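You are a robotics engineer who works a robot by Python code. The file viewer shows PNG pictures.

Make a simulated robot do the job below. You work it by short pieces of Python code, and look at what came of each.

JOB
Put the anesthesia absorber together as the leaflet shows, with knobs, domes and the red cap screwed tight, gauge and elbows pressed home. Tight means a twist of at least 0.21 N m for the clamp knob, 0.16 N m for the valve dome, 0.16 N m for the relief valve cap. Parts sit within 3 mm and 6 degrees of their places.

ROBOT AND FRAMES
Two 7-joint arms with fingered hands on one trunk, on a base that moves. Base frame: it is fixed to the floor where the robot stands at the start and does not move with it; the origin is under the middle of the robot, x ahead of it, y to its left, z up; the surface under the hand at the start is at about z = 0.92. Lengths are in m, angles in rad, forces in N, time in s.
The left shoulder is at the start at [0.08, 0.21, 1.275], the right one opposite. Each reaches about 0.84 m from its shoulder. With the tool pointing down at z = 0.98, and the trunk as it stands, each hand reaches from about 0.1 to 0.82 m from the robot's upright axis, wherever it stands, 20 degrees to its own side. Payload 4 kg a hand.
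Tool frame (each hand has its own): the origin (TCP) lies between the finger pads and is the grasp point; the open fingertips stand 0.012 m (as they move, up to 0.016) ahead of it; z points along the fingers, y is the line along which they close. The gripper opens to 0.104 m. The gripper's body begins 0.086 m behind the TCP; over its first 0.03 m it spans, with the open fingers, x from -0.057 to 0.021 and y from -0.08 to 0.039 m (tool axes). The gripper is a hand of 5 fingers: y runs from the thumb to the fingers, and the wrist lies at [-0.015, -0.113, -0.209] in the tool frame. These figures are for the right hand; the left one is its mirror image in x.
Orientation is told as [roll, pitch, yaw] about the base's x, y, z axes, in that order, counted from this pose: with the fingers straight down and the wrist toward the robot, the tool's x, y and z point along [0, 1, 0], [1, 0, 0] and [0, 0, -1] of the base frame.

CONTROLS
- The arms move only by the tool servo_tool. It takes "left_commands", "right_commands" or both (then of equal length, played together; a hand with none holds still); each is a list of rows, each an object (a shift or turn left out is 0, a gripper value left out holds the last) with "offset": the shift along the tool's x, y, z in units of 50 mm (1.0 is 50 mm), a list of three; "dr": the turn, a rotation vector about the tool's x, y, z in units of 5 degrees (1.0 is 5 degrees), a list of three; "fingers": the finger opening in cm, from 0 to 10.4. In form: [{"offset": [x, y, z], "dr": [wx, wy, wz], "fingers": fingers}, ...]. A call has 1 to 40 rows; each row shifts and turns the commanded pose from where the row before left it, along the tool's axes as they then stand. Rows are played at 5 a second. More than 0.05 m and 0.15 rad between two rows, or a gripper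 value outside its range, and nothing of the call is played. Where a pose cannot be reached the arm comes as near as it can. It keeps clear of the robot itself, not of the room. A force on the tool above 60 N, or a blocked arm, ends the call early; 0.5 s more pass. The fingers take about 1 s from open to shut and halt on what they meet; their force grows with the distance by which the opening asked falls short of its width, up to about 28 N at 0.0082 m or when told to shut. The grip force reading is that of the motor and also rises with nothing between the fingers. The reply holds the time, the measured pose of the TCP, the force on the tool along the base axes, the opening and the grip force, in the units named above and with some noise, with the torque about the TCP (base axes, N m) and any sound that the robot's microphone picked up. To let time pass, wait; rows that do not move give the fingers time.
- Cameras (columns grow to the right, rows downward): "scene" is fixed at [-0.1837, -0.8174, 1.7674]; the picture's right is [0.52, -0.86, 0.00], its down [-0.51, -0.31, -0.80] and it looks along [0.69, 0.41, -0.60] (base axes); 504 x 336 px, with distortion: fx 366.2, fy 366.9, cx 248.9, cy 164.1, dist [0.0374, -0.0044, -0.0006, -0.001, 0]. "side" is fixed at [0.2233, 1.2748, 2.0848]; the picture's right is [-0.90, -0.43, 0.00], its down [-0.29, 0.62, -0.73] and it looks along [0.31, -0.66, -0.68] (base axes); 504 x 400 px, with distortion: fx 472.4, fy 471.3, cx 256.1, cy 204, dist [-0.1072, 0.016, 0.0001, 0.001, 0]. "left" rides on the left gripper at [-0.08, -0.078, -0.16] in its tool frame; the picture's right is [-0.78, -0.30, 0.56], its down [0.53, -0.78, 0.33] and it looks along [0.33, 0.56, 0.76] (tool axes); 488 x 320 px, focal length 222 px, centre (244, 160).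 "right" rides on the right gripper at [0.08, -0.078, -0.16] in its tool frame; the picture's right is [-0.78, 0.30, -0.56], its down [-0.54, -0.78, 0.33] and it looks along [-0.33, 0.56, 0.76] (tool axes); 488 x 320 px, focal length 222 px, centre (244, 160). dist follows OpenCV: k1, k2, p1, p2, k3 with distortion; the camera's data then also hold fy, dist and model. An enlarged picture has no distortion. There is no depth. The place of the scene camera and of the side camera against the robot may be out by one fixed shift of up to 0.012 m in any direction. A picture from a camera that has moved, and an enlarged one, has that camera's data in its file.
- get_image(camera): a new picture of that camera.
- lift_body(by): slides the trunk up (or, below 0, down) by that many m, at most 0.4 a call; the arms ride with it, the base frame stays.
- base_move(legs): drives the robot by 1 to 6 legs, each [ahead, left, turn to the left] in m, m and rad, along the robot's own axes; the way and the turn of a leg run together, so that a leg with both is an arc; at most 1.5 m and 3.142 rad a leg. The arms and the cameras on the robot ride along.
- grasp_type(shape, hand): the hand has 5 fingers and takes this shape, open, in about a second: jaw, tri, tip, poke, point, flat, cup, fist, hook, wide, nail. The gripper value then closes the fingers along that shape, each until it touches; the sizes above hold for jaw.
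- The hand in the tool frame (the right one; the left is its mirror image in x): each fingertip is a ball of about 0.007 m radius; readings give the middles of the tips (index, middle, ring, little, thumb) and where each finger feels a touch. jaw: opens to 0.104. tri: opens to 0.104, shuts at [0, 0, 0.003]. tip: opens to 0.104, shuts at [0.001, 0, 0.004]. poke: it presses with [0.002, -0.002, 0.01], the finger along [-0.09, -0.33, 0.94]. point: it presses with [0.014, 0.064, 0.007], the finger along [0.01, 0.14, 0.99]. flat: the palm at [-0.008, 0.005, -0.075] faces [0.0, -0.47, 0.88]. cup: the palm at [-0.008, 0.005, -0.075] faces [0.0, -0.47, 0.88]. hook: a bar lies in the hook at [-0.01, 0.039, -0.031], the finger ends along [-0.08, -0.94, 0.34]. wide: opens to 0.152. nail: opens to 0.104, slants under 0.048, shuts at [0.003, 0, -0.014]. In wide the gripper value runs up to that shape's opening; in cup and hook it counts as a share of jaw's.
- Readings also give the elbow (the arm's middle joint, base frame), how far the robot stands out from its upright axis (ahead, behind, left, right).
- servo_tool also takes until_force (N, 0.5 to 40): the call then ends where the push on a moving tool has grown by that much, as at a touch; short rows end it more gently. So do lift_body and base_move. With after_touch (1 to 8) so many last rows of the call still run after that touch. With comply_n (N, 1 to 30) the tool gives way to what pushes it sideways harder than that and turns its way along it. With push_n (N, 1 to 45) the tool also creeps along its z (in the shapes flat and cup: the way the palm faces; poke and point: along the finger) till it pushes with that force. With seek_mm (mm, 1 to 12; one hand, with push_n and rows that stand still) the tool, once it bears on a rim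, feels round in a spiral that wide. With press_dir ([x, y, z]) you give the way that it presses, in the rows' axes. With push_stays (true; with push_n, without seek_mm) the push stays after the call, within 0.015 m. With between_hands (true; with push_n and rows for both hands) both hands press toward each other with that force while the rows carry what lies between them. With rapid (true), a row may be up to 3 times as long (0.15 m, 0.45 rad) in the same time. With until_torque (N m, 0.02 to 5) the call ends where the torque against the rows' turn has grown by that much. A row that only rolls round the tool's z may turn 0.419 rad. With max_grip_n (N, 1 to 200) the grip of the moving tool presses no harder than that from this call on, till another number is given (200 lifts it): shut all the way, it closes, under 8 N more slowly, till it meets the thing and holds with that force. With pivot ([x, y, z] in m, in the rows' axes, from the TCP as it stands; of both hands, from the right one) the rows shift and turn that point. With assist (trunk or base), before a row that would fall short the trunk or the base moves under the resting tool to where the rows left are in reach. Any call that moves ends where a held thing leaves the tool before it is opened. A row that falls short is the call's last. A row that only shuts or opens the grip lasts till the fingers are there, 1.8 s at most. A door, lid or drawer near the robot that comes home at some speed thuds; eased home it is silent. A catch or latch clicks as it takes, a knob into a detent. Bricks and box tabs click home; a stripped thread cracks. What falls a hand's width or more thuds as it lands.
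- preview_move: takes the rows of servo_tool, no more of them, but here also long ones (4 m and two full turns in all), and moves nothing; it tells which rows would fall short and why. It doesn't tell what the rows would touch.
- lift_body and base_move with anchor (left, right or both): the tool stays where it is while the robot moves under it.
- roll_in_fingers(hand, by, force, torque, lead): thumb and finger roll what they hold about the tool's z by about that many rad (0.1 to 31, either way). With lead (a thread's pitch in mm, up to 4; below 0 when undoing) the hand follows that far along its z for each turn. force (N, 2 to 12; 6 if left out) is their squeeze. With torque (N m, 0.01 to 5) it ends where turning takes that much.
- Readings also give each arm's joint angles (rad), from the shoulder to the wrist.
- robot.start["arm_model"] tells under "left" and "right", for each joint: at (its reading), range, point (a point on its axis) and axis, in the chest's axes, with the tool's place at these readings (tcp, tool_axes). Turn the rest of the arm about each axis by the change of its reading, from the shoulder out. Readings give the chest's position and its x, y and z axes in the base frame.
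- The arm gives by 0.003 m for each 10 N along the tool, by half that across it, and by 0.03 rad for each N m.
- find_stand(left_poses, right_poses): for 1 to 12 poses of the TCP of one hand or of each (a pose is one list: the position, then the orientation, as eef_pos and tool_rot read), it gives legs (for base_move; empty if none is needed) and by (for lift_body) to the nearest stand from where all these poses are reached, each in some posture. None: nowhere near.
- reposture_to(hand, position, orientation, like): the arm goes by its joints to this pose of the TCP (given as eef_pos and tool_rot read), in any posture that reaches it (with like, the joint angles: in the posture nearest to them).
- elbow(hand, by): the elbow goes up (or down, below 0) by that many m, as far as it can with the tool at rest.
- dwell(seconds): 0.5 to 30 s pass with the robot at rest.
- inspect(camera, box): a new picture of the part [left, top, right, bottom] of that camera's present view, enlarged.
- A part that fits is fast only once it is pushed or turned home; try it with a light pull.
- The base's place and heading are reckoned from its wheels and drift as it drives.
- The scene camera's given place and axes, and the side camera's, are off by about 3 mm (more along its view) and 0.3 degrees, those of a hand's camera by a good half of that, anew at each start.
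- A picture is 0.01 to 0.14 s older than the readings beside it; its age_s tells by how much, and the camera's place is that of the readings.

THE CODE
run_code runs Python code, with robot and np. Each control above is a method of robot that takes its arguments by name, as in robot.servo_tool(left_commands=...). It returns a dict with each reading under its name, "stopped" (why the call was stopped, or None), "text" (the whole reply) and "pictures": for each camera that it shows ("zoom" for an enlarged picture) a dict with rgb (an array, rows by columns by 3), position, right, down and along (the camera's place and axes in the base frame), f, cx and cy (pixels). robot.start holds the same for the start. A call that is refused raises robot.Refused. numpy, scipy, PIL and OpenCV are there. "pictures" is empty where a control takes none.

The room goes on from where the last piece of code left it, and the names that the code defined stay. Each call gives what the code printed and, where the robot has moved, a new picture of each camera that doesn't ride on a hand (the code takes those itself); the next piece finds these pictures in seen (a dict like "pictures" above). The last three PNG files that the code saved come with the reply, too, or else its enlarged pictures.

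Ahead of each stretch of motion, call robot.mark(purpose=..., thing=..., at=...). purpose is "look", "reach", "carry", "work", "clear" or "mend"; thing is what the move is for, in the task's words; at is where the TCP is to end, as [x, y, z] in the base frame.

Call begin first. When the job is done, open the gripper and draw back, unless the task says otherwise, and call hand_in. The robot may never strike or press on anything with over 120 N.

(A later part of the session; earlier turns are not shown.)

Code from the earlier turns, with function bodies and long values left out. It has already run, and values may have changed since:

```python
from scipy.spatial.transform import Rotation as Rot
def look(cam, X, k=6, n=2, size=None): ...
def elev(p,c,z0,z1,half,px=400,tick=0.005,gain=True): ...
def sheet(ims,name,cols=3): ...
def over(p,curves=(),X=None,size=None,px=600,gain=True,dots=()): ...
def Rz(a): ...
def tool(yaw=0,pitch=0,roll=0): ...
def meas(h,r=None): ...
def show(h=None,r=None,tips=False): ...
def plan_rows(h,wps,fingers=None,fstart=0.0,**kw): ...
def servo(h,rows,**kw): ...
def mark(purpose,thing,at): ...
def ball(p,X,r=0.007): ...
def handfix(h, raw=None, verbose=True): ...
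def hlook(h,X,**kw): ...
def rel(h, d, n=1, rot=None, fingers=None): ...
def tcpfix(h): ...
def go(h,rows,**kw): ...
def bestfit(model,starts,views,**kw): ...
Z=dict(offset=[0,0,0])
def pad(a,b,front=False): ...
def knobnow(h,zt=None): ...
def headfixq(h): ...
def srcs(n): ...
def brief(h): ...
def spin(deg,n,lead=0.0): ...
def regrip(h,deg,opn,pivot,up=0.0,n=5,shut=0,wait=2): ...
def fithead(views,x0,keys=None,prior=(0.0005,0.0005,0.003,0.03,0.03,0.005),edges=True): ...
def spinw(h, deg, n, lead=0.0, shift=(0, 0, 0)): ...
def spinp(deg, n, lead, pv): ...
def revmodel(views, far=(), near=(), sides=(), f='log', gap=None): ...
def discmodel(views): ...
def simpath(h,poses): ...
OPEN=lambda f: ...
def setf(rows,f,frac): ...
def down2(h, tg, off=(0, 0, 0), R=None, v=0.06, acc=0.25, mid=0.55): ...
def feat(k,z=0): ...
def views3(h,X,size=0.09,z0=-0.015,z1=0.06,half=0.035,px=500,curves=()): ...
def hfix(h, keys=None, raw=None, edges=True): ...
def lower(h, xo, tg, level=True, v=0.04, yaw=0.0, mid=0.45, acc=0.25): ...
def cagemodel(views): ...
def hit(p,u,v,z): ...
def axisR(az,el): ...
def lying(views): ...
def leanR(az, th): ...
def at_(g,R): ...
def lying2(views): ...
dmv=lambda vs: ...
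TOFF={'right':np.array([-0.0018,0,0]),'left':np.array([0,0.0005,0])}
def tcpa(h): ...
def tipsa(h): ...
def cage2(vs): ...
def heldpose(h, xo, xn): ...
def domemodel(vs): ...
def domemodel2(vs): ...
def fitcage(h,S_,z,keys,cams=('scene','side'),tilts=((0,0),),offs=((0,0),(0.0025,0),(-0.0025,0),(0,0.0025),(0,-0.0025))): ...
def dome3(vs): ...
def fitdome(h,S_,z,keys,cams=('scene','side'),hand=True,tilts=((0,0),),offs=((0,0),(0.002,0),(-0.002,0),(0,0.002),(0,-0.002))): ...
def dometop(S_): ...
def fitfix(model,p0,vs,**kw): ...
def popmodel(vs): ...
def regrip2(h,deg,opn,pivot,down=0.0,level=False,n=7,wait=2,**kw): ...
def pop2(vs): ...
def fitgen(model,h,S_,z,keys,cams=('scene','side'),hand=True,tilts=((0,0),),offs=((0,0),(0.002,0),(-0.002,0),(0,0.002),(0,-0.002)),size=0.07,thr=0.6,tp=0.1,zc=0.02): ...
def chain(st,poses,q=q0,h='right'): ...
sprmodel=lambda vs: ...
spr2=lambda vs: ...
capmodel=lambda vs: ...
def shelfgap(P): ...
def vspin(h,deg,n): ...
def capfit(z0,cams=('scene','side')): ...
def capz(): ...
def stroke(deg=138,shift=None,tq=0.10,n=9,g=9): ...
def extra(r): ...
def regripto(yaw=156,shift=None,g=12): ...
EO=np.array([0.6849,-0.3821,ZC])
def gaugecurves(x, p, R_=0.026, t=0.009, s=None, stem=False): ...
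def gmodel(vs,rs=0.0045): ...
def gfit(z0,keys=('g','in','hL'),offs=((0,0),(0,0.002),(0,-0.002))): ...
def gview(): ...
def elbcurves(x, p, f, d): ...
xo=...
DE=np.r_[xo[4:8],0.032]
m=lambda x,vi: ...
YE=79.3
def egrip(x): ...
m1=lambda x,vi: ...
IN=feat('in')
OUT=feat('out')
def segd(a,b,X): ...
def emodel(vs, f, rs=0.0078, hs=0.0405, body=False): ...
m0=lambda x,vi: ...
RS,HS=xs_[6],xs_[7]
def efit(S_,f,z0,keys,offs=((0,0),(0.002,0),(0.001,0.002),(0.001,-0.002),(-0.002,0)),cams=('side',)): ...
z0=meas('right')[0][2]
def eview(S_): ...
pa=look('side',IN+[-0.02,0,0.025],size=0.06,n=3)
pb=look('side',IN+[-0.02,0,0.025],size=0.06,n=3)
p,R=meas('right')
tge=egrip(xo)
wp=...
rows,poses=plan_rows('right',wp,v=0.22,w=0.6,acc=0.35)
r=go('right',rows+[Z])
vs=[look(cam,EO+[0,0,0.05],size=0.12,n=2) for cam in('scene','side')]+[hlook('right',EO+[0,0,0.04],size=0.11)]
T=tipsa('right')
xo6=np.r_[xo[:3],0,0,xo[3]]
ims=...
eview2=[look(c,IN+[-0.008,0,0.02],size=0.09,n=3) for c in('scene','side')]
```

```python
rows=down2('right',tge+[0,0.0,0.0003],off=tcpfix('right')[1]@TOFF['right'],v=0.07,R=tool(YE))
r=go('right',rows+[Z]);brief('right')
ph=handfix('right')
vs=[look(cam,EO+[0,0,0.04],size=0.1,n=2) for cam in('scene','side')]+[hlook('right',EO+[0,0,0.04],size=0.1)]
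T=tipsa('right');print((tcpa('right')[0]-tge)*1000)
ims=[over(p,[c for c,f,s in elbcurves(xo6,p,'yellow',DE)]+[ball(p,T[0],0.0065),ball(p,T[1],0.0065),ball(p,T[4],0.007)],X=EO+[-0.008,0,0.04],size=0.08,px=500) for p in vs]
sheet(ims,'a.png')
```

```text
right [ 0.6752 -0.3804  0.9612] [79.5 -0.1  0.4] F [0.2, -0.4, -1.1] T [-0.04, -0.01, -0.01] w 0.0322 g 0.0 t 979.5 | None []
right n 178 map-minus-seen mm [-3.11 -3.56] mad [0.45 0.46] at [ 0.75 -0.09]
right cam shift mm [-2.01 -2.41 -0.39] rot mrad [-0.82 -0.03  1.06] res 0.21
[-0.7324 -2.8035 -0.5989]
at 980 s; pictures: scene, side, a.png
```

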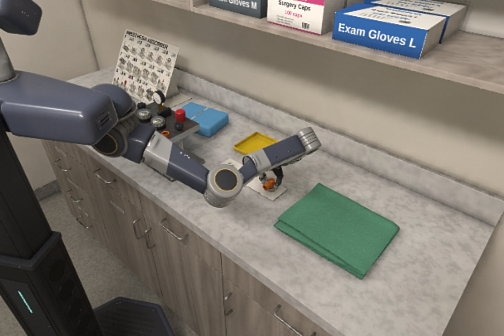

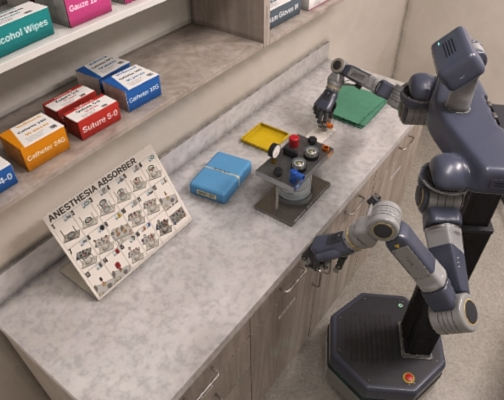

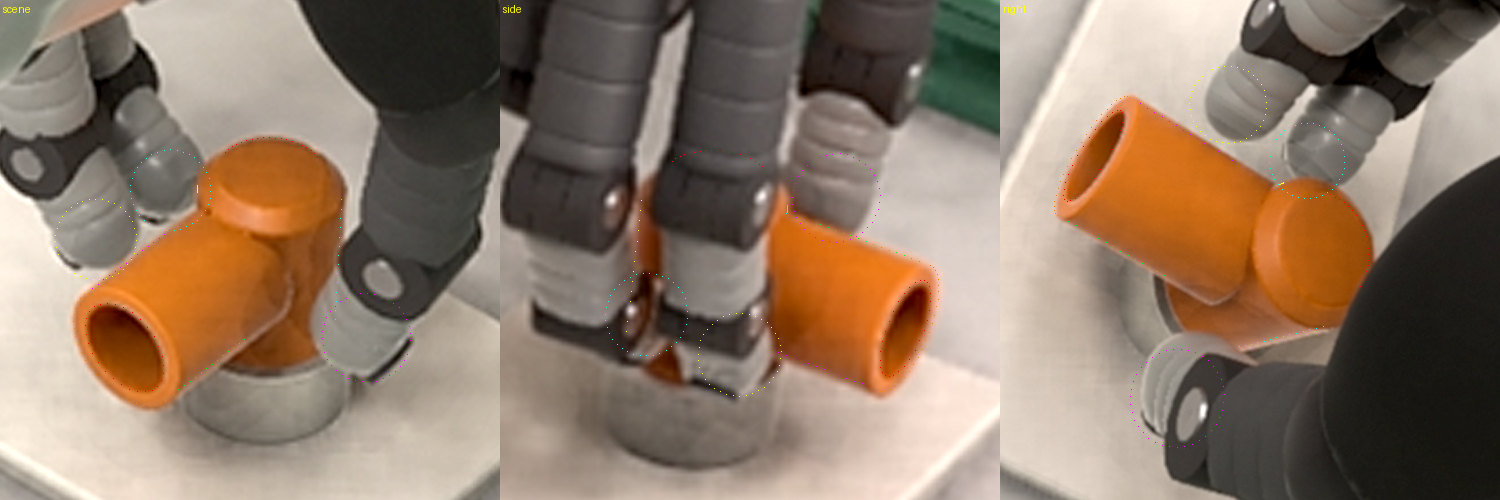

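```python
r=servo('right',rel('right',[0.0003,0.002,0.0003],1)+[OPEN(0),Z],max_grip_n=13);show('right',tips=True)
mark('carry','orange elbow',OUT+[0,0,0.031])
r=servo('right',rel('right',[0,0,0.022],5),until_force=8);show('right',tips=True)
ph=handfix('right')
vs=[look(cam,EO+[0,0,0.05],size=0.1,n=3) for cam in('scene','side')]+[hlook('right',EO+[0,0,0.06],size=0.1)]
cm=emodel(vs,'yellow',RS,HS)
xl=bestfit(cm,[np.r_[xo[:3]+[0,0,0.022-HS+k],0,0,xo[3]] for k in(-0.001,0.001)],vs,prior=[0.002,0.002,0.003,0.03,0.03,0.05],thr=0.6,srch=(0.0015,0.001,0.0006))
print(xl,np.degrees(xl[3:]),'tip - tcp',(xl[:3]-tcpfix('right')[0])*1000)
sheet([over(p,[c for c,f,s in cm(xl,i)],X=EO+[-0.008,0,0.05],size=0.08,px=500) for i,p in enumerate(vs)],'a.png')
```

```text
right p [ 0.6751 -0.3793  0.9618] ypr [79.53 -0.06  0.4 ] F [-0.2, -0.3, 0.0] T [-0.04, 0.02, -0.02] w 0.0184 g 13.5 elb [ 0.392 -0.387  1.155] q [ 1.54  1.18 -1.18  0.87  1.66 -1.74 -1.74]
   tips [[7.9, 13.9, 4.6], [-8.9, 15.3, 3.9], [-24.8, -7.0, -61.4], [-35.7, -7.2, -67.0], [0.3, -16.8, 2.4]]
t 981.4 chest z 1.2763 ['left_mean force: [-0.32, -0.36, -0.09]', 'right_mean force: [0.37, -0.11, 0.35]', 'right_touch: [[0.0082, 0.0095, 0.0037], [-0.0083, 0.0121, 0.0026], -, -, [0.0007, -0.0104, 0.003]]', "right joints allow a turn about the tool's z of: [3.142, -1.396]"]
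right p [ 0.6745 -0.3783  0.9835] ypr [79.53 -0.11  0.34] F [-0.1, -0.3, -0.3] T [0.0, -0.01, 0.0] w 0.0184 g 13.1 elb [ 0.387 -0.392  1.162] q [ 1.54  1.2  -1.15  0.9   1.67 -1.77 -1.7 ]
   tips [[7.9, 13.9, 4.6], [-8.9, 15.3, 3.9], [-24.6, -4.3, -64.6], [-36.8, -4.3, -69.9], [0.3, -16.8, 2.4]]
t 982.8 chest z 1.2763 ['right_touch: [[0.008, 0.0093, 0.004], [-0.0079, 0.0116, 0.0033], -, -, [-0.0002, -0.0116, 0.002]]', "right joints allow a turn about the tool's z of: [2.967, -1.396]"]
right n 192 map-minus-seen mm [-0.96 -0.74] mad [0.3  0.52] at [ 0.74 -0.09]
right cam shift mm [-1.47 -1.39  0.53] rot mrad [-0.91 -1.73  0.67] res 0.25
scores [np.float32(14.35), np.float32(14.19)] [ 0.6841 -0.382   0.9535 -0.0505  0.006  -0.1447]
[ 0.6841 -0.382   0.9535 -0.0505  0.006  -0.1447] [-2.8941  0.3411 -8.2892] tip - tcp [ 10.8154  -2.1961 -30.585 ]
at 983 s; pictures: scene, side, a.png
```

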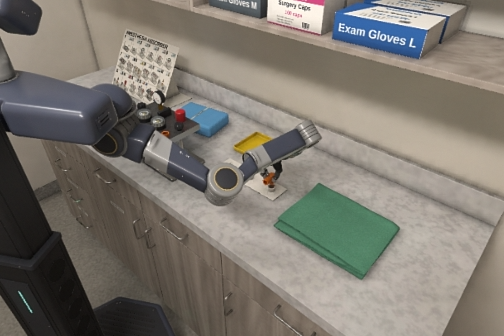

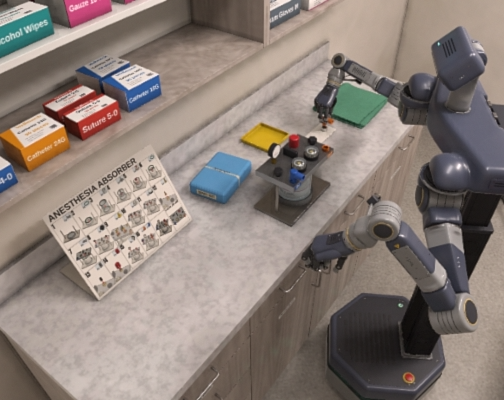

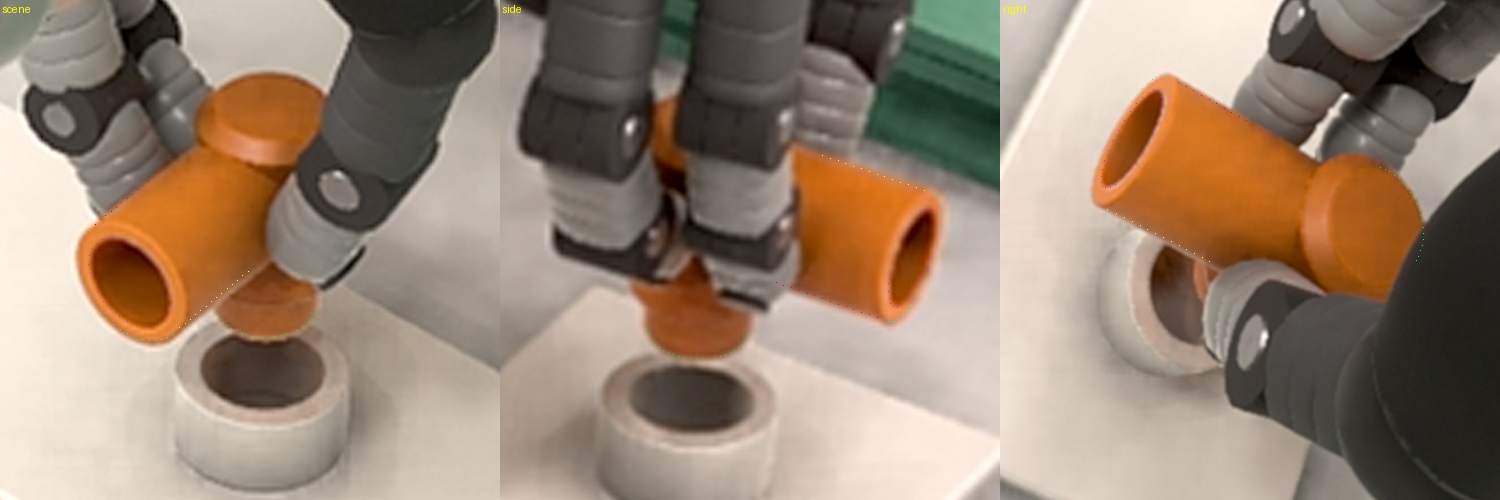

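```python
p,R=meas('right');pt,Rt=tcpfix('right')
dR=Rz(-2.5)@Rot.from_rotvec([np.radians(2.5),np.radians(-0.3),0]).as_matrix()
Ro=dR@R
hv=OUT+[0,0,0.022]+dR@(pt-xl[:3])+[0,-0.0005,0]
wp=[(p+[-0.003,0.003,0.05],R),([0.62,-0.25,1.125],Ro),(hv+[0.008,-0.07,0.018],Ro),(hv+[0,-0.008,0.01],Ro),(hv,Ro)]
rows,poses=plan_rows('right',wp,v=0.2,acc=0.35)
sp=simpath('right',poses);print(len(rows),hv,np.round(sp[-1][1],2),np.round(sp[-1][2][3],3),np.round(sp[-1][2][5],3))
r=go('right',rows+[Z]);show('right',tips=True)
x,V=efit(OUT,'yellow',0.022,('out',))
```

```text
16 [ 0.559  -0.0272  1.1459] [ 1.38  1.33 -1.08  2.14  1.83 -1.45 -0.26] [ 0.434 -0.383  1.196] [ 0.548 -0.151  1.35 ]
right p [ 0.5578 -0.0262  1.1451] ypr [77.18 -2.41  0.17] F [0.5, 1.6, -0.4] T [-0.01, 0.02, 0.03] w 0.0183 g 13.1 elb [ 0.433 -0.388  1.205] q [ 1.4   1.36 -1.1   2.15  1.84 -1.42 -0.26]
   tips [[7.9, 13.9, 4.6], [-8.7, 15.8, 2.9], [-24.9, -3.7, -65.3], [-36.8, -4.3, -69.9], [0.3, -16.8, 2.4]]
t 987.0 chest z 1.2763 ['right_touch: [[0.0082, 0.0093, 0.0035], [-0.0083, 0.0109, 0.0036], -, -, [-0.0005, -0.0107, 0.0025]]', "right joints allow a turn about the tool's z of: [1.047, -2.094]"]
right head fix mm [-1.38  2.    0.61] mrad [-0.16 -3.05 -6.74]
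scores [np.float32(13.25), np.float32(13.23), np.float32(12.68), np.float32(10.42), np.float32(8.37), np.float32(8.28), np.float32(7.99), np.float32(7.06), np.float32(6.14), np.float32(4.63)] [ 0.5679 -0.0264  1.1158  0.042  -0.0231 -0.1744]
tip-seat mm [-2.0728  1.6199 22.5362] tilt [ 2.4089 -1.323 ] yaw -9.99029646393233
at 987 s; pictures: scene, side, a.png
```

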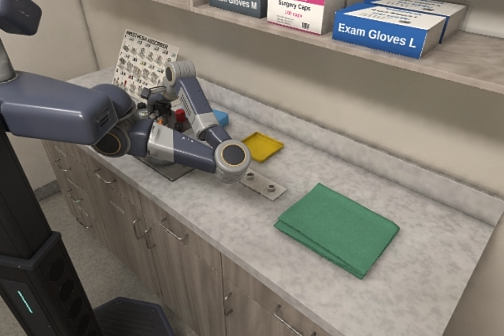

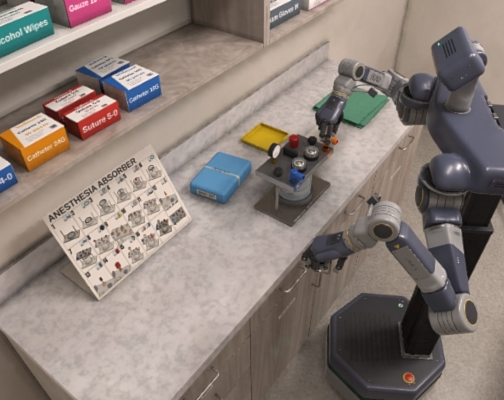

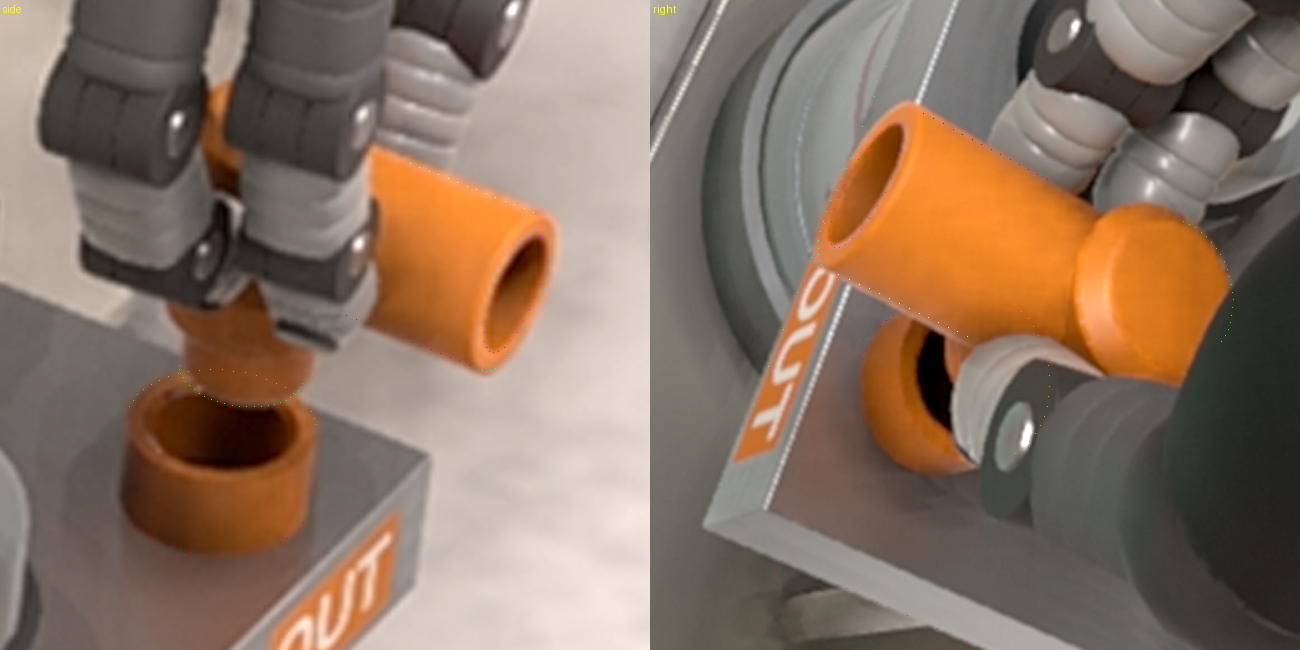

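```python
xo5=np.r_[OUT+[-0.0023,0.0010,0.0225],np.radians(0.8),np.radians(-1.0)]
rows=lower('right',xo5,OUT+[0,0,0.0140],level=True,v=0.03,yaw=-0.7)
r=go('right',rows+[Z,Z]);brief('right')
def emodel(vs,f,rs=0.0078,hs=0.0405):
    def m(x,vi):
        Rm=Rot.from_rotvec([x[3],x[4],0]).as_matrix();top=np.asarray(x[:3])+Rm@[0,0,hs]
        c=elbcurves(np.r_[top,x[3:6]],vs[vi],f,DE)
        out=c[3:]+([c[0]] if vs[vi].get('cam')=='right' else [])
        if vs[vi].get('cam')!='right': out+=revmodel(vs,near=[(rs,0)],sides=[(0.0086,0.0012,0.005)],f='log')(x[:5],vi)
        return out
    return m
x,V=efit(OUT,'yellow',0.014,('out',),offs=((0,0),(0.001,0),(0,0.001),(0,-0.001),(-0.001,0)))
ps=look('scene',OUT+[0,0,0.015],size=0.08,n=2);sheet([elev(ps,OUT,OUT[2]-0.01,OUT[2]+0.05,0.035,px=500),elev(V[0],OUT,OUT[2]-0.01,OUT[2]+0.05,0.035,px=500)],'b.png')
```

```text
right [ 0.5614 -0.0266  1.137 ] [76.3 -1.6  1. ] F [0.6, 0.2, -1.3] T [0.01, -0.01, 0.04] w 0.0188 g 13.0 t 988.4 | None []
right head fix mm [-1.9   1.27 -0.29] mrad [-2.98 -1.55 -4.3 ]
scores [np.float32(13.36), np.float32(13.35), np.float32(13.35), np.float32(13.35), np.float32(13.33), np.float32(13.32), np.float32(13.31), np.float32(13.23), np.float32(13.11), np.float32(10.97)] [ 0.5708 -0.0281  1.1072  0.0264 -0.006  -0.2167]
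tip-seat mm [ 0.8656 -0.0861 13.9411] tilt [ 1.5116 -0.341 ] yaw -12.418488682089427
at 988 s; pictures: scene, side, a.png, b.png
```

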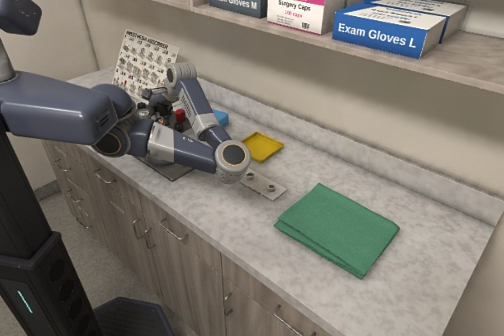

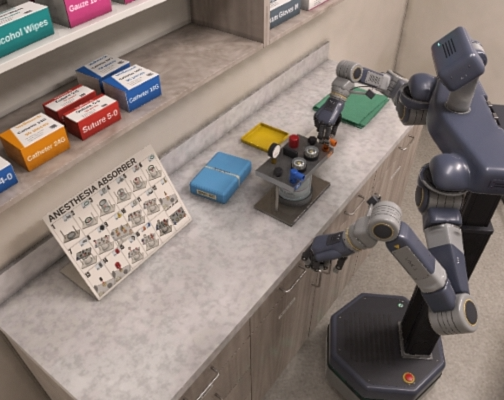

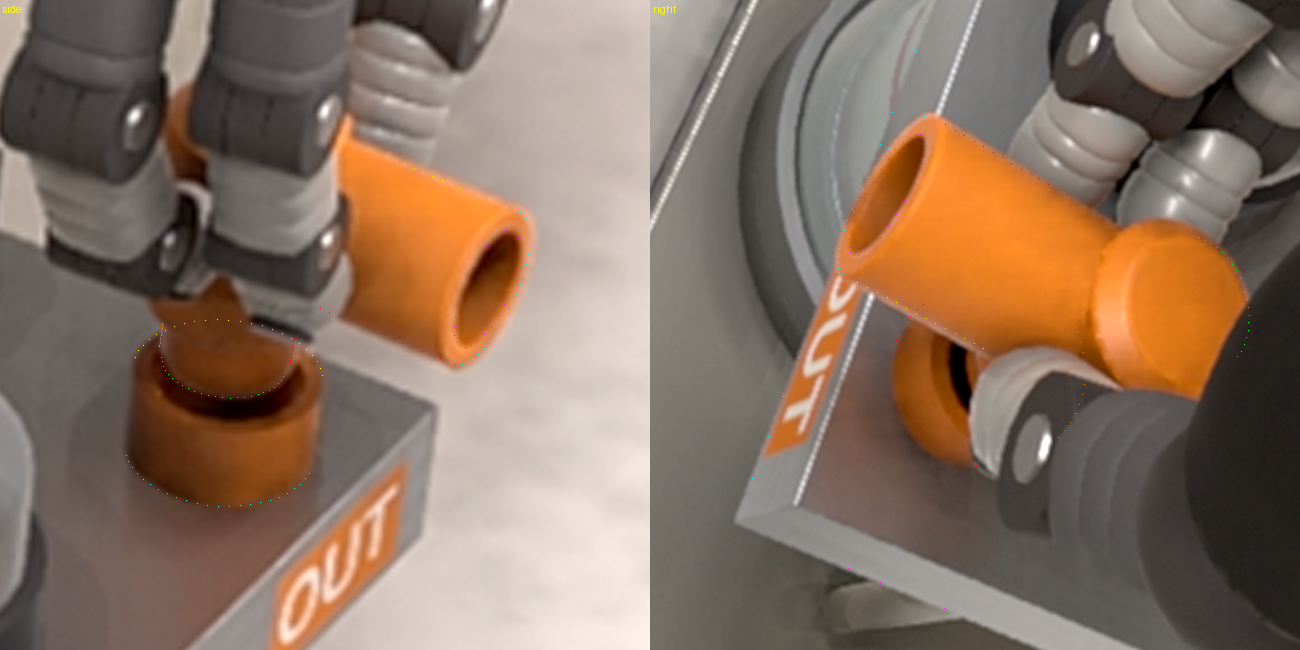

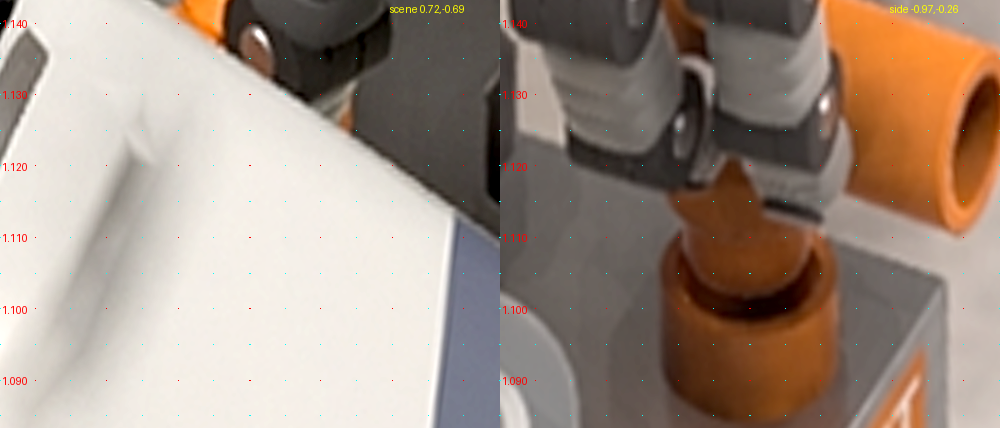

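```python
z0=meas('right')[0][2]
rows=rel('right',[-0.0006,0.0,-0.0005],1,rot=Rz(0.8))+rel('right',[0,0,-0.0155],8)+[Z,Z]
mark('work','orange elbow',OUT+[0,0,0.031])
r=servo('right',rows,until_force=8.0);brief('right');print(extra(r),(z0-meas('right')[0][2])*1000,r.get('right_mean force'))
eview(OUT)
```

```text
right [ 0.5615 -0.0259  1.1255] [77.1 -1.8  1. ] F [0.0, 0.7, 2.8] T [-0.01, 0.0, -0.01] w 0.0193 g 13.4 t 991.1 | stopped in row 11 (right hand): the force on the tool changed by as much as was asked; the commanded pose now lies on the row's line, as far along as the tool got ['heard: snap']
['heard: snap', "stopped in row 11 (right hand): the force on the tool changed by as much as was asked; the commanded pose now lies on the row's line, as far along as the tool got"] 11.500000000000066 [1.42, 1.79, 7.83]
at 991 s; pictures: scene, side, a.png
```

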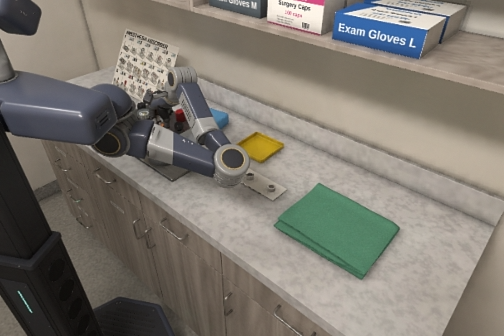

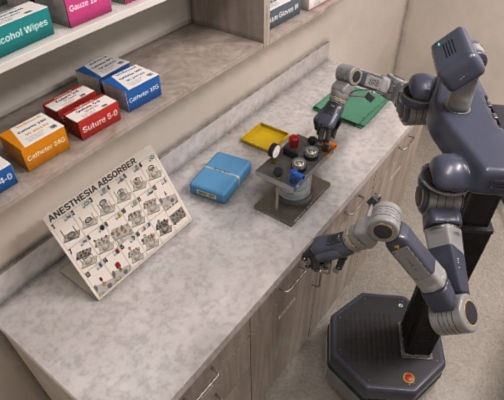

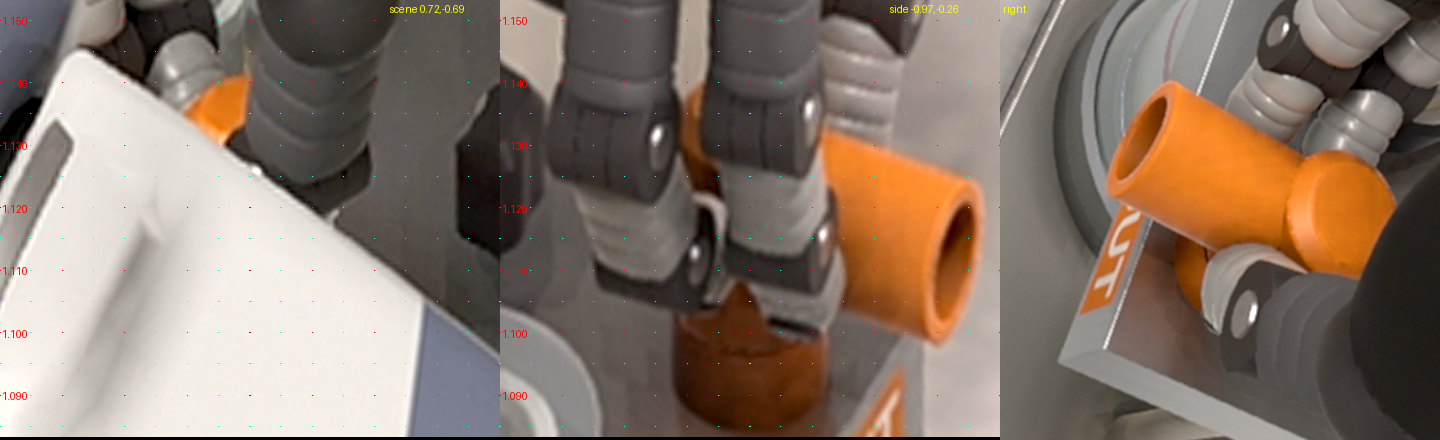

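```python
pa=look('side',OUT+[-0.02,0,0.025],size=0.06,n=3)
r=servo('right',rel('right',[0,0,0.0018],2)+[Z,Z]);brief('right');print(extra(r),r.get('right_mean force'))
pb=look('side',OUT+[-0.02,0,0.025],size=0.06,n=3)
sheet([elev(p,OUT+[-0.02,0,0],OUT[2]-0.005,OUT[2]+0.05,0.035,px=600) for p in(pa,pb)],'a.png')
```

```text
right [ 0.5613 -0.0259  1.126 ] [77.1 -1.7  1. ] F [1.4, 1.6, -1.4] T [0.01, 0.02, 0.02] w 0.0192 g 13.1 t 992.0 | None []
[] [1.38, 1.85, -1.08]
at 992 s; pictures: scene, side, a.png
```

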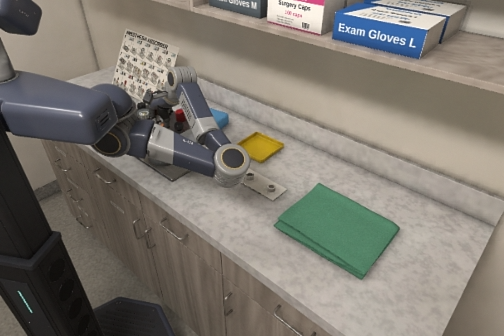

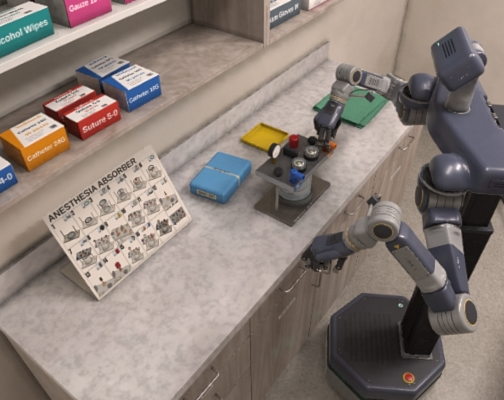

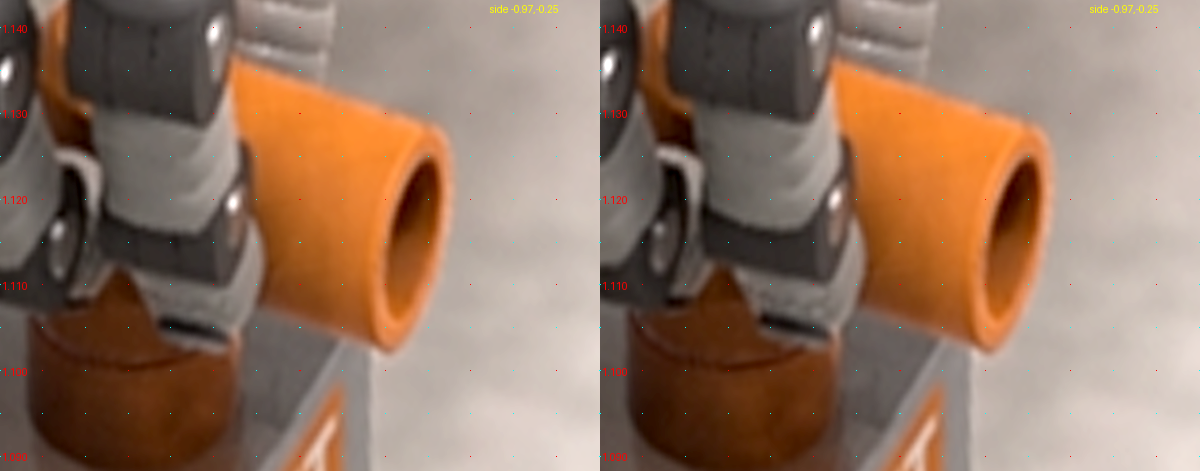

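```python
mark('clear','orange elbow',[0.561,-0.026,1.165])
r=servo('right',rel('right',[0.0003,0.0003,-0.0009],1)+[OPEN(2.9),Z]);brief('right');print(extra(r),r.get('right_mean force'))
V=[look('side',IN+[-0.01,0,0.022],size=0.08,n=4)]
m=lambda x,vi: elbcurves(np.r_[x[:3],x[3],x[4],x[5]],V[vi],'blue',DE)
xb2=bestfit(m,[np.r_[IN+[0,0,z],0,0,np.radians(-10.8)] for z in(0.043,0.044,0.045)],V,prior=[0.0003,0.0003,0.002,0.01,0.02,0.05],thr=0.6,srch=(0.0015,0.001,0.0006))
print((xb2[:3]-IN)*1000,np.degrees(xb2[3:]))
sheet([over(V[0],[c for c,f,s in m(xb2,0)],X=IN+[-0.01,0,0.022],size=0.07,px=600)],'a.png')
```

```text
right [ 0.5623 -0.0279  1.1254] [77.1 -1.8  1. ] F [-0.4, -0.5, -0.8] T [0.0, -0.01, 0.0] w 0.0301 g 0.1 t 993.7 | None []
[] [0.17, -0.05, 0.06]
scores [np.float32(14.33), np.float32(14.27), np.float32(14.27)] [ 0.6084  0.1767  1.1386 -0.0089 -0.0438 -0.1692]
[-0.7045  0.0339 45.4826] [-0.5083 -2.5114 -9.6921]
at 994 s; pictures: scene, side, a.png
```

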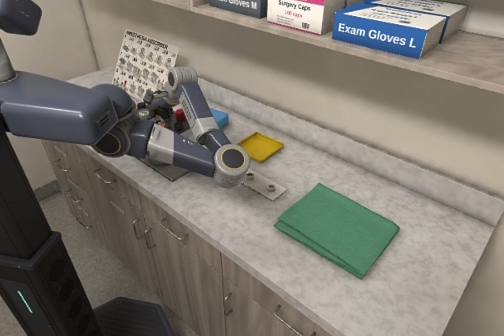

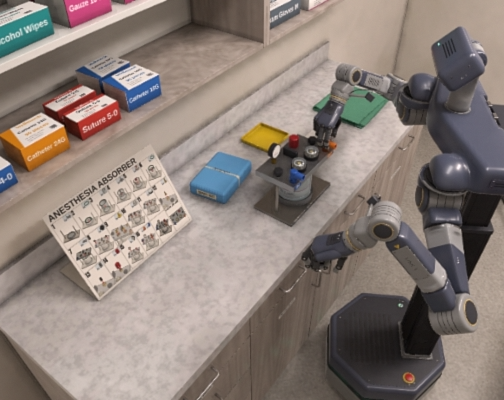

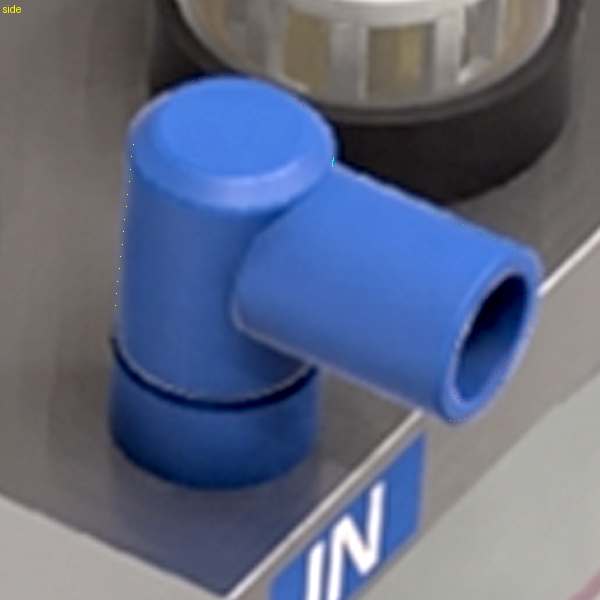

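```python
p,R=meas('right')
tb=np.array([0.5997,0.1792,1.1265]);Rb=tool(76.7)
mark('mend','blue elbow',tb)
wp=[(p+[0,0,0.03],R),([0.568,0.02,1.168],Rb),([0.592,0.14,1.168],Rb),(tb+[0,-0.002,0.03],Rb),(tb+[0,0,0.012],Rb),(tb,Rb)]
rows,poses=plan_rows('right',wp,v=0.15,acc=0.25)
rows=setf(rows,3.3,0.5)
for (p_,R_) in poses: print(np.round(p_,3),end='; ')
r=go('right',rows+[Z]);show('right',tips=True)
hfix('right',['in'])
vs=[look('side',IN+[0,0,0.03],size=0.1,n=2),hlook('right',IN+[0,0,0.03],size=0.1),look('scene',OUT+[0,0,0.02],size=0.1,n=2),look('side',OUT+[0,0,0.02],size=0.1,n=2)]
T=tipsa('right');print((T[[0,1,4]]-IN)@Rz(-10.83)*1000)
ims=[over(p,[c for c,f,s in elbcurves(xb2,p,'blue',DE)]+[ball(p,T[0],0.0065),ball(p,T[1],0.0065),ball(p,T[4],0.007)],X=IN+[-0.008,0,0.03],size=0.08,px=480) for p in vs[:2]]
ims+=[elev(p,OUT,OUT[2]-0.01,OUT[2]+0.06,0.04,px=480) for p in vs[2:]]
sheet(ims,'a.png',cols=2)
```

```text
[ 0.562 -0.028  1.131]; [ 0.562 -0.028  1.147]; [ 0.564 -0.013  1.164]; [0.567 0.016 1.168]; [0.572 0.046 1.168]; [0.578 0.075 1.168]; [0.584 0.104 1.168]; [0.591 0.133 1.168]; [0.596 0.16  1.165]; [0.6   0.178 1.155]; [0.6   0.179 1.14 ]; [0.6   0.179 1.13 ]; [0.6   0.179 1.126]; right p [0.5987 0.1816 1.1273] ypr [76.61 -0.11  0.  ] F [-0.5, -0.8, 0.4] T [-0.02, 0.03, -0.01] w 0.0347 g 0.1 elb [ 0.59  -0.23   1.276] q [ 0.62  1.57 -1.35  1.81  1.5  -1.14  0.19]
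   tips [[8.5, 23.2, 4.4], [-9.2, 23.6, 3.8], [-25.3, -6.8, -54.9], [-35.5, -8.0, -62.3], [0.2, -24.6, 2.9]]
t 996.6 chest z 1.2781 ["right joints allow a turn about the tool's z of: [2.793, -2.618]"]
right head fix mm [-0.2  -0.98  0.88] mrad [-0.96 -0.31 -2.57]
[[-16.5109  25.0971  30.6428]
 [  1.1879  24.6589  31.2526]
 [-10.4817 -23.0436  32.0927]]
at 997 s; pictures: scene, side, a.png
```

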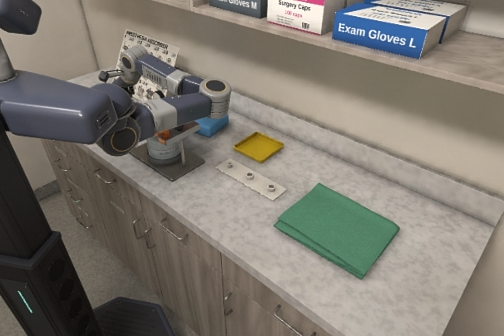

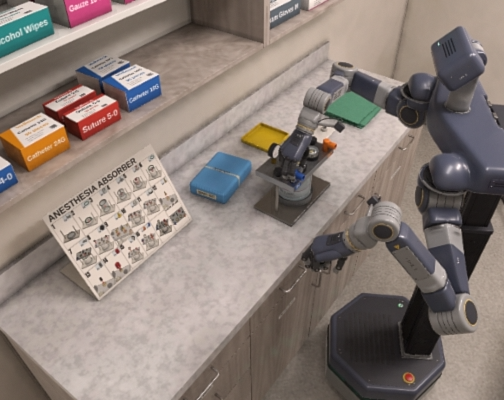

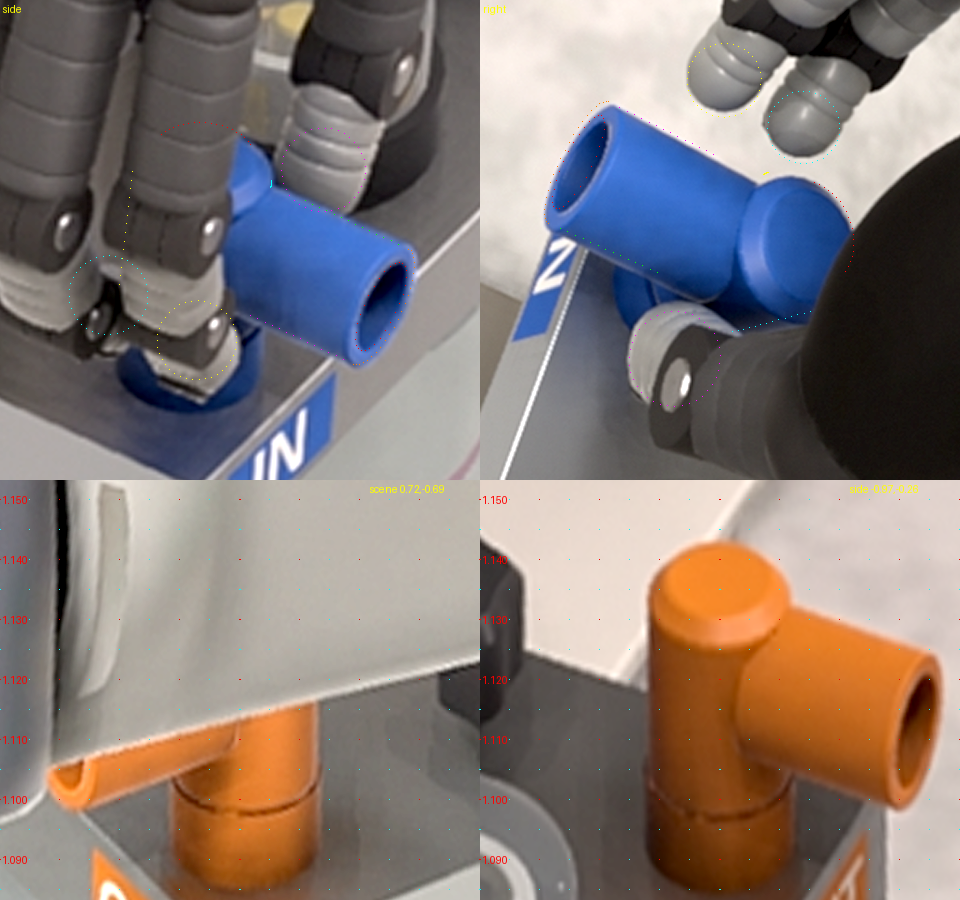

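```python
r=servo('right',rel('right',[0.0,-0.0015,-0.0005],1)+[OPEN(0),Z],max_grip_n=13);brief('right');print(extra(r))
r=servo('right',rel('right',[0,0,0.0115],4)+[Z],until_force=4);brief('right');print(extra(r))
x,V=efit(IN,'blue',0.0155,('in',),offs=((0,0),(0.001,0),(0,0.001),(0,-0.001),(-0.001,0)))
```

```text
right [0.5973 0.1815 1.1255] [76.6 -0.1  0. ] F [-0.1, 0.2, 0.1] T [-0.01, -0.01, -0.03] w 0.0185 g 12.8 t 998.3 | None []
[]
right [0.5987 0.1778 1.1371] [76.6 -0.1  0. ] F [0.3, -0.3, 0.4] T [0.03, -0.03, 0.01] w 0.0178 g 13.2 t 999.5 | None []
[]
right head fix mm [-0.93 -0.1  -0.49] mrad [ 1.43 -0.94  9.17]
scores [np.float32(12.55), np.float32(12.32), np.float32(12.31), np.float32(12.29), np.float32(12.28), np.float32(12.28), np.float32(12.15), np.float32(12.06), np.float32(11.5), np.float32(8.61)] [ 0.6088  0.1756  1.1085 -0.0003  0.0276 -0.2441]
tip-seat mm [-0.3344 -0.9943 15.3574] tilt [-0.0172  1.5789] yaw -13.987801611571763
at 1000 s; pictures: scene, side, a.png
```

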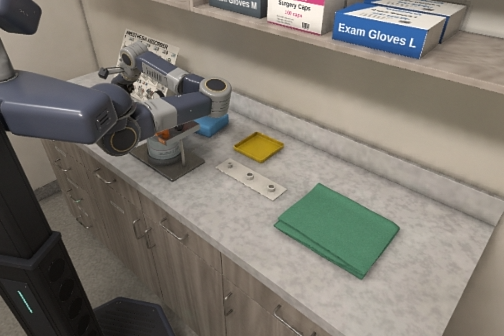

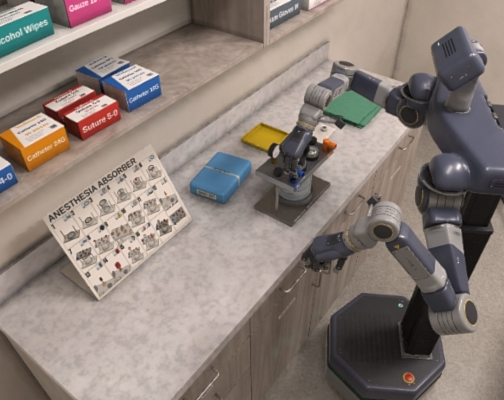

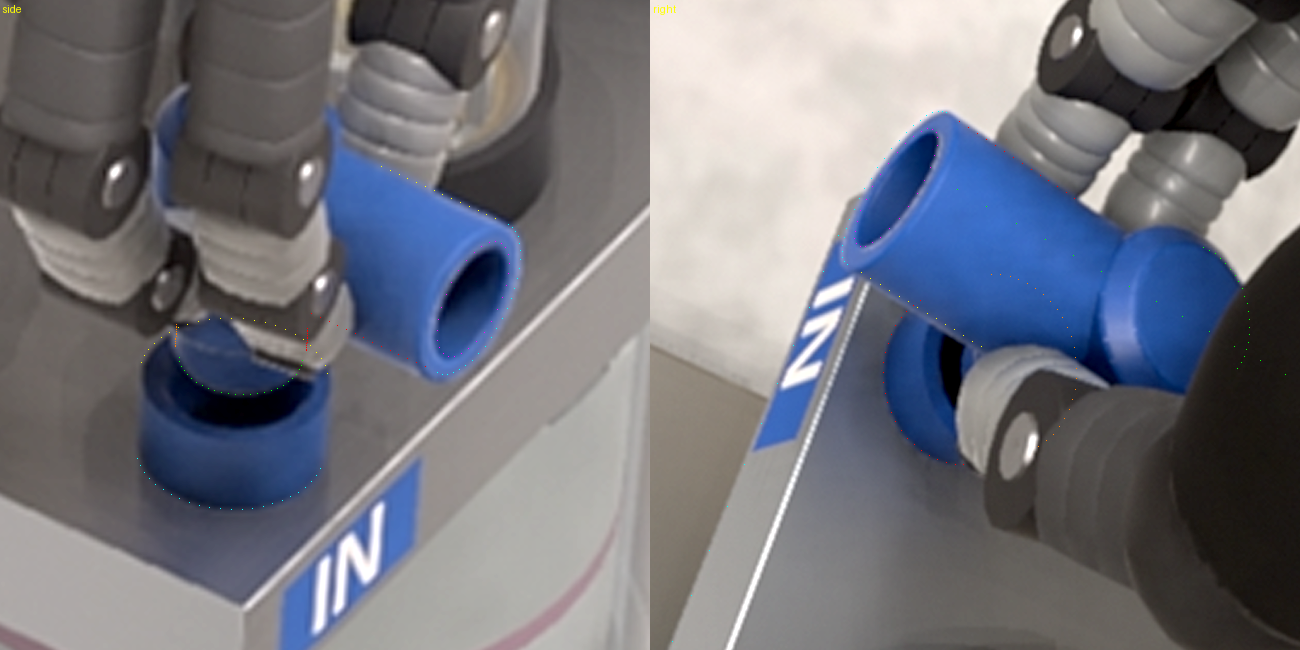

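```python
xo5=x[:5].copy();xo5[3]=0;xo5[4]=np.radians(1.2)
rows=lower('right',xo5,IN+[0,0,0.0135],level=True,v=0.02,yaw=3.0)
r=go('right',rows+[Z,Z]);brief('right')
x,V=efit(IN,'blue',0.0135,('in',),offs=((0,0),(0.001,0),(0,0.001),(0,-0.001),(-0.001,0)))
```

```text
right [0.5975 0.1784 1.1352] [79.6 -0.4 -1.4] F [-0.5, -0.3, 0.3] T [0.01, 0.02, -0.01] w 0.0178 g 12.9 t 1000.4 | None []
right head fix mm [ 0.16 -1.91  0.87] mrad [ 0.25 -1.08 14.75]
scores [np.float32(12.38), np.float32(12.35), np.float32(12.35), np.float32(12.35), np.float32(12.3), np.float32(12.3), np.float32(12.29), np.float32(12.29), np.float32(12.13), np.float32(12.0)] [ 0.6094  0.1766  1.1061 -0.0072 -0.0033 -0.1962]
tip-seat mm [ 0.3391 -0.0293 12.9978] tilt [-0.4134 -0.1904] yaw -11.243628630676048
at 1000 s; pictures: scene, side, a.png
```

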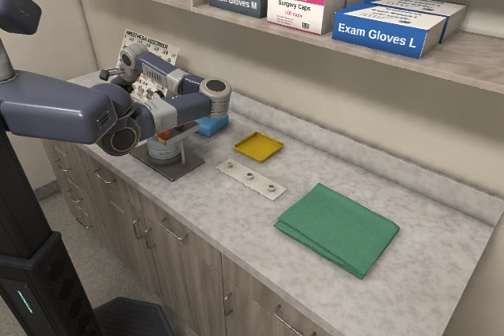

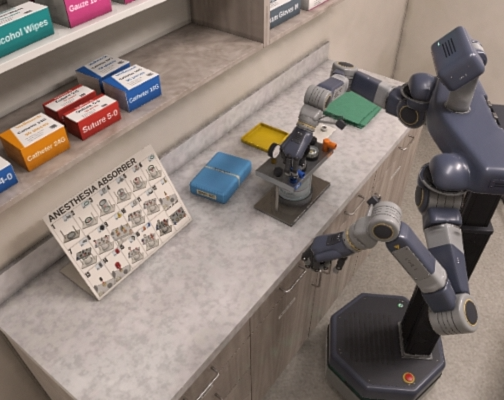

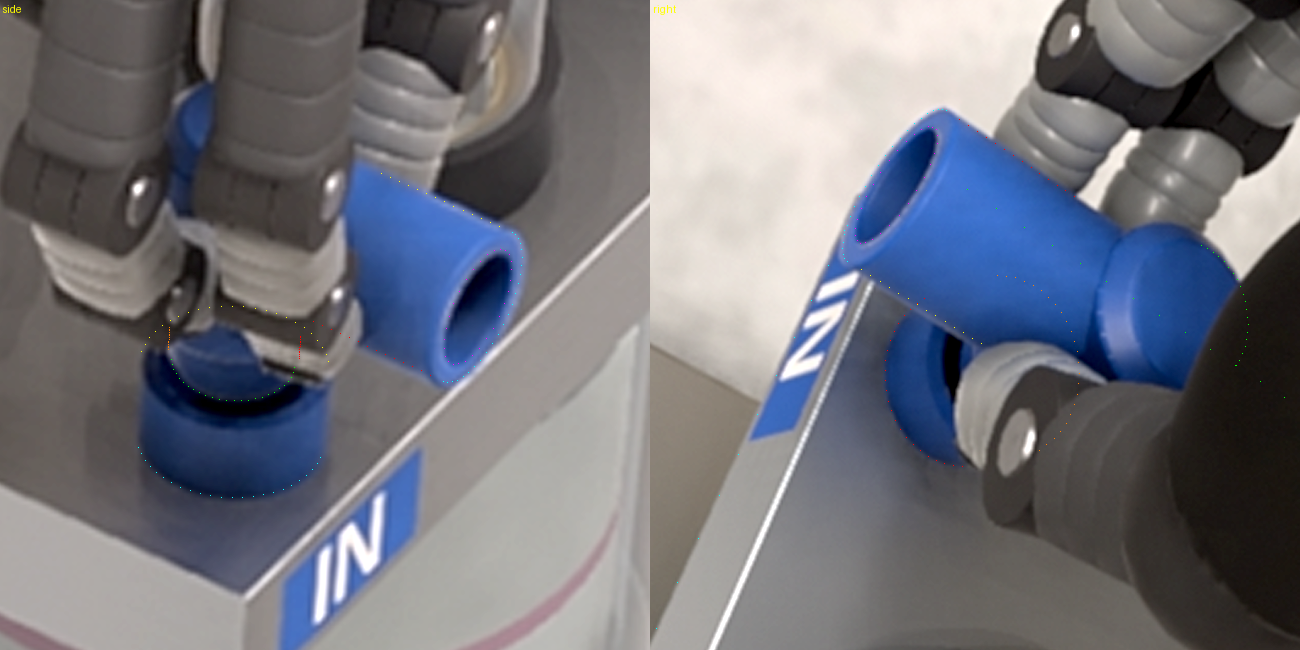

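```python
z0=meas('right')[0][2]
rows=rel('right',[0,0,-0.0155],8)+[Z,Z]
r=servo('right',rows,until_force=8.0);brief('right');print(extra(r),(z0-meas('right')[0][2])*1000,r.get('right_mean force'))
eview(IN)
```

```text
right [0.5991 0.1794 1.124 ] [79.5 -0.6 -1.4] F [-0.8, 0.3, 6.9] T [0.01, 0.03, -0.01] w 0.0178 g 12.9 t 1002.6 | None ['heard: snap']
['heard: snap'] 11.199999999999877 [-0.74, -0.47, 7.15]
at 1003 s; pictures: scene, side, a.png
```

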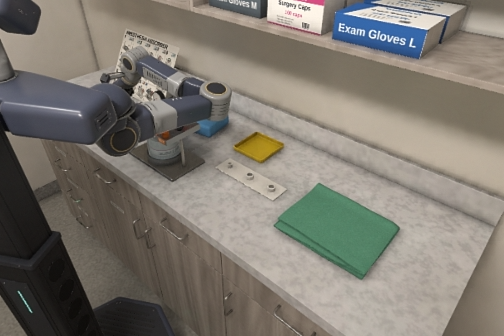

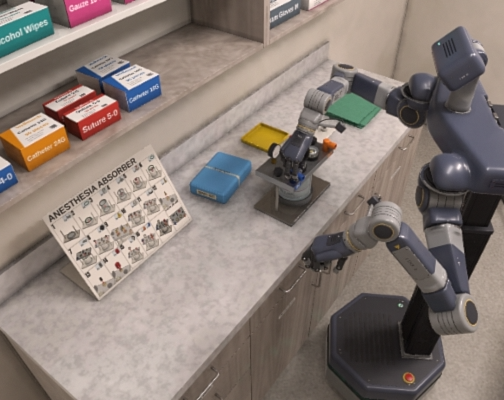

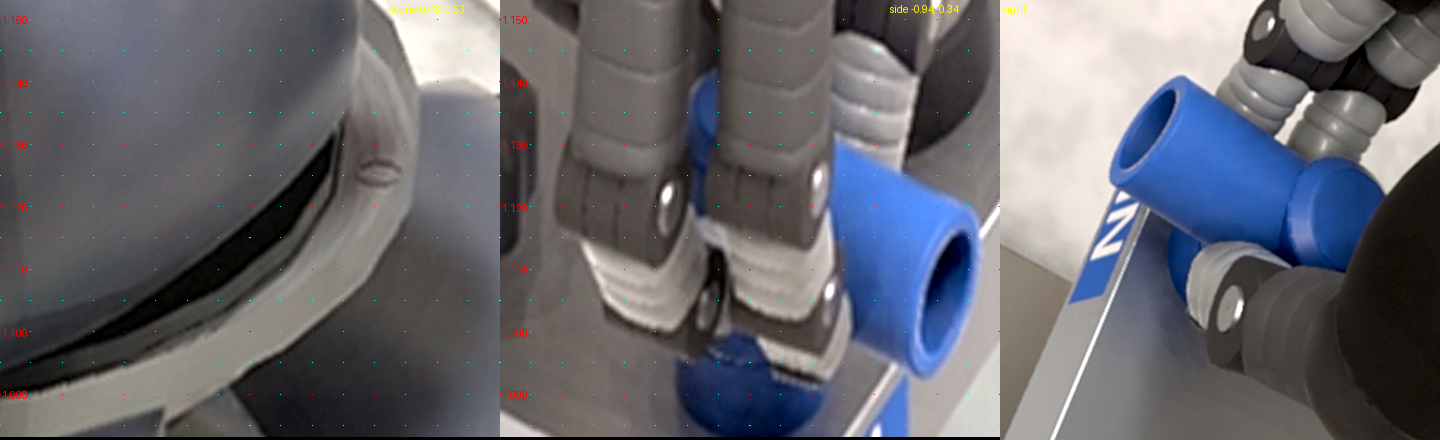

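```python
pa=look('side',IN+[-0.02,0,0.025],size=0.06,n=3)
r=servo('right',rel('right',[0,0,0.0043],3)+[Z,Z]);brief('right');print(extra(r),r.get('right_mean force'))
pb=look('side',IN+[-0.02,0,0.025],size=0.06,n=3)
sheet([elev(p,IN+[-0.02,0,0],IN[2]-0.005,IN[2]+0.05,0.035,px=600) for p in(pa,pb)],'a.png')
```

```text
right [0.5978 0.1795 1.1246] [79.6 -0.3 -1.2] F [-2.6, -0.6, 1.7] T [0.03, 0.01, 0.02] w 0.0175 g 13.3 t 1003.7 | None []
[] [-1.49, -0.07, 2.13]
at 1004 s; pictures: scene, side, a.png
```

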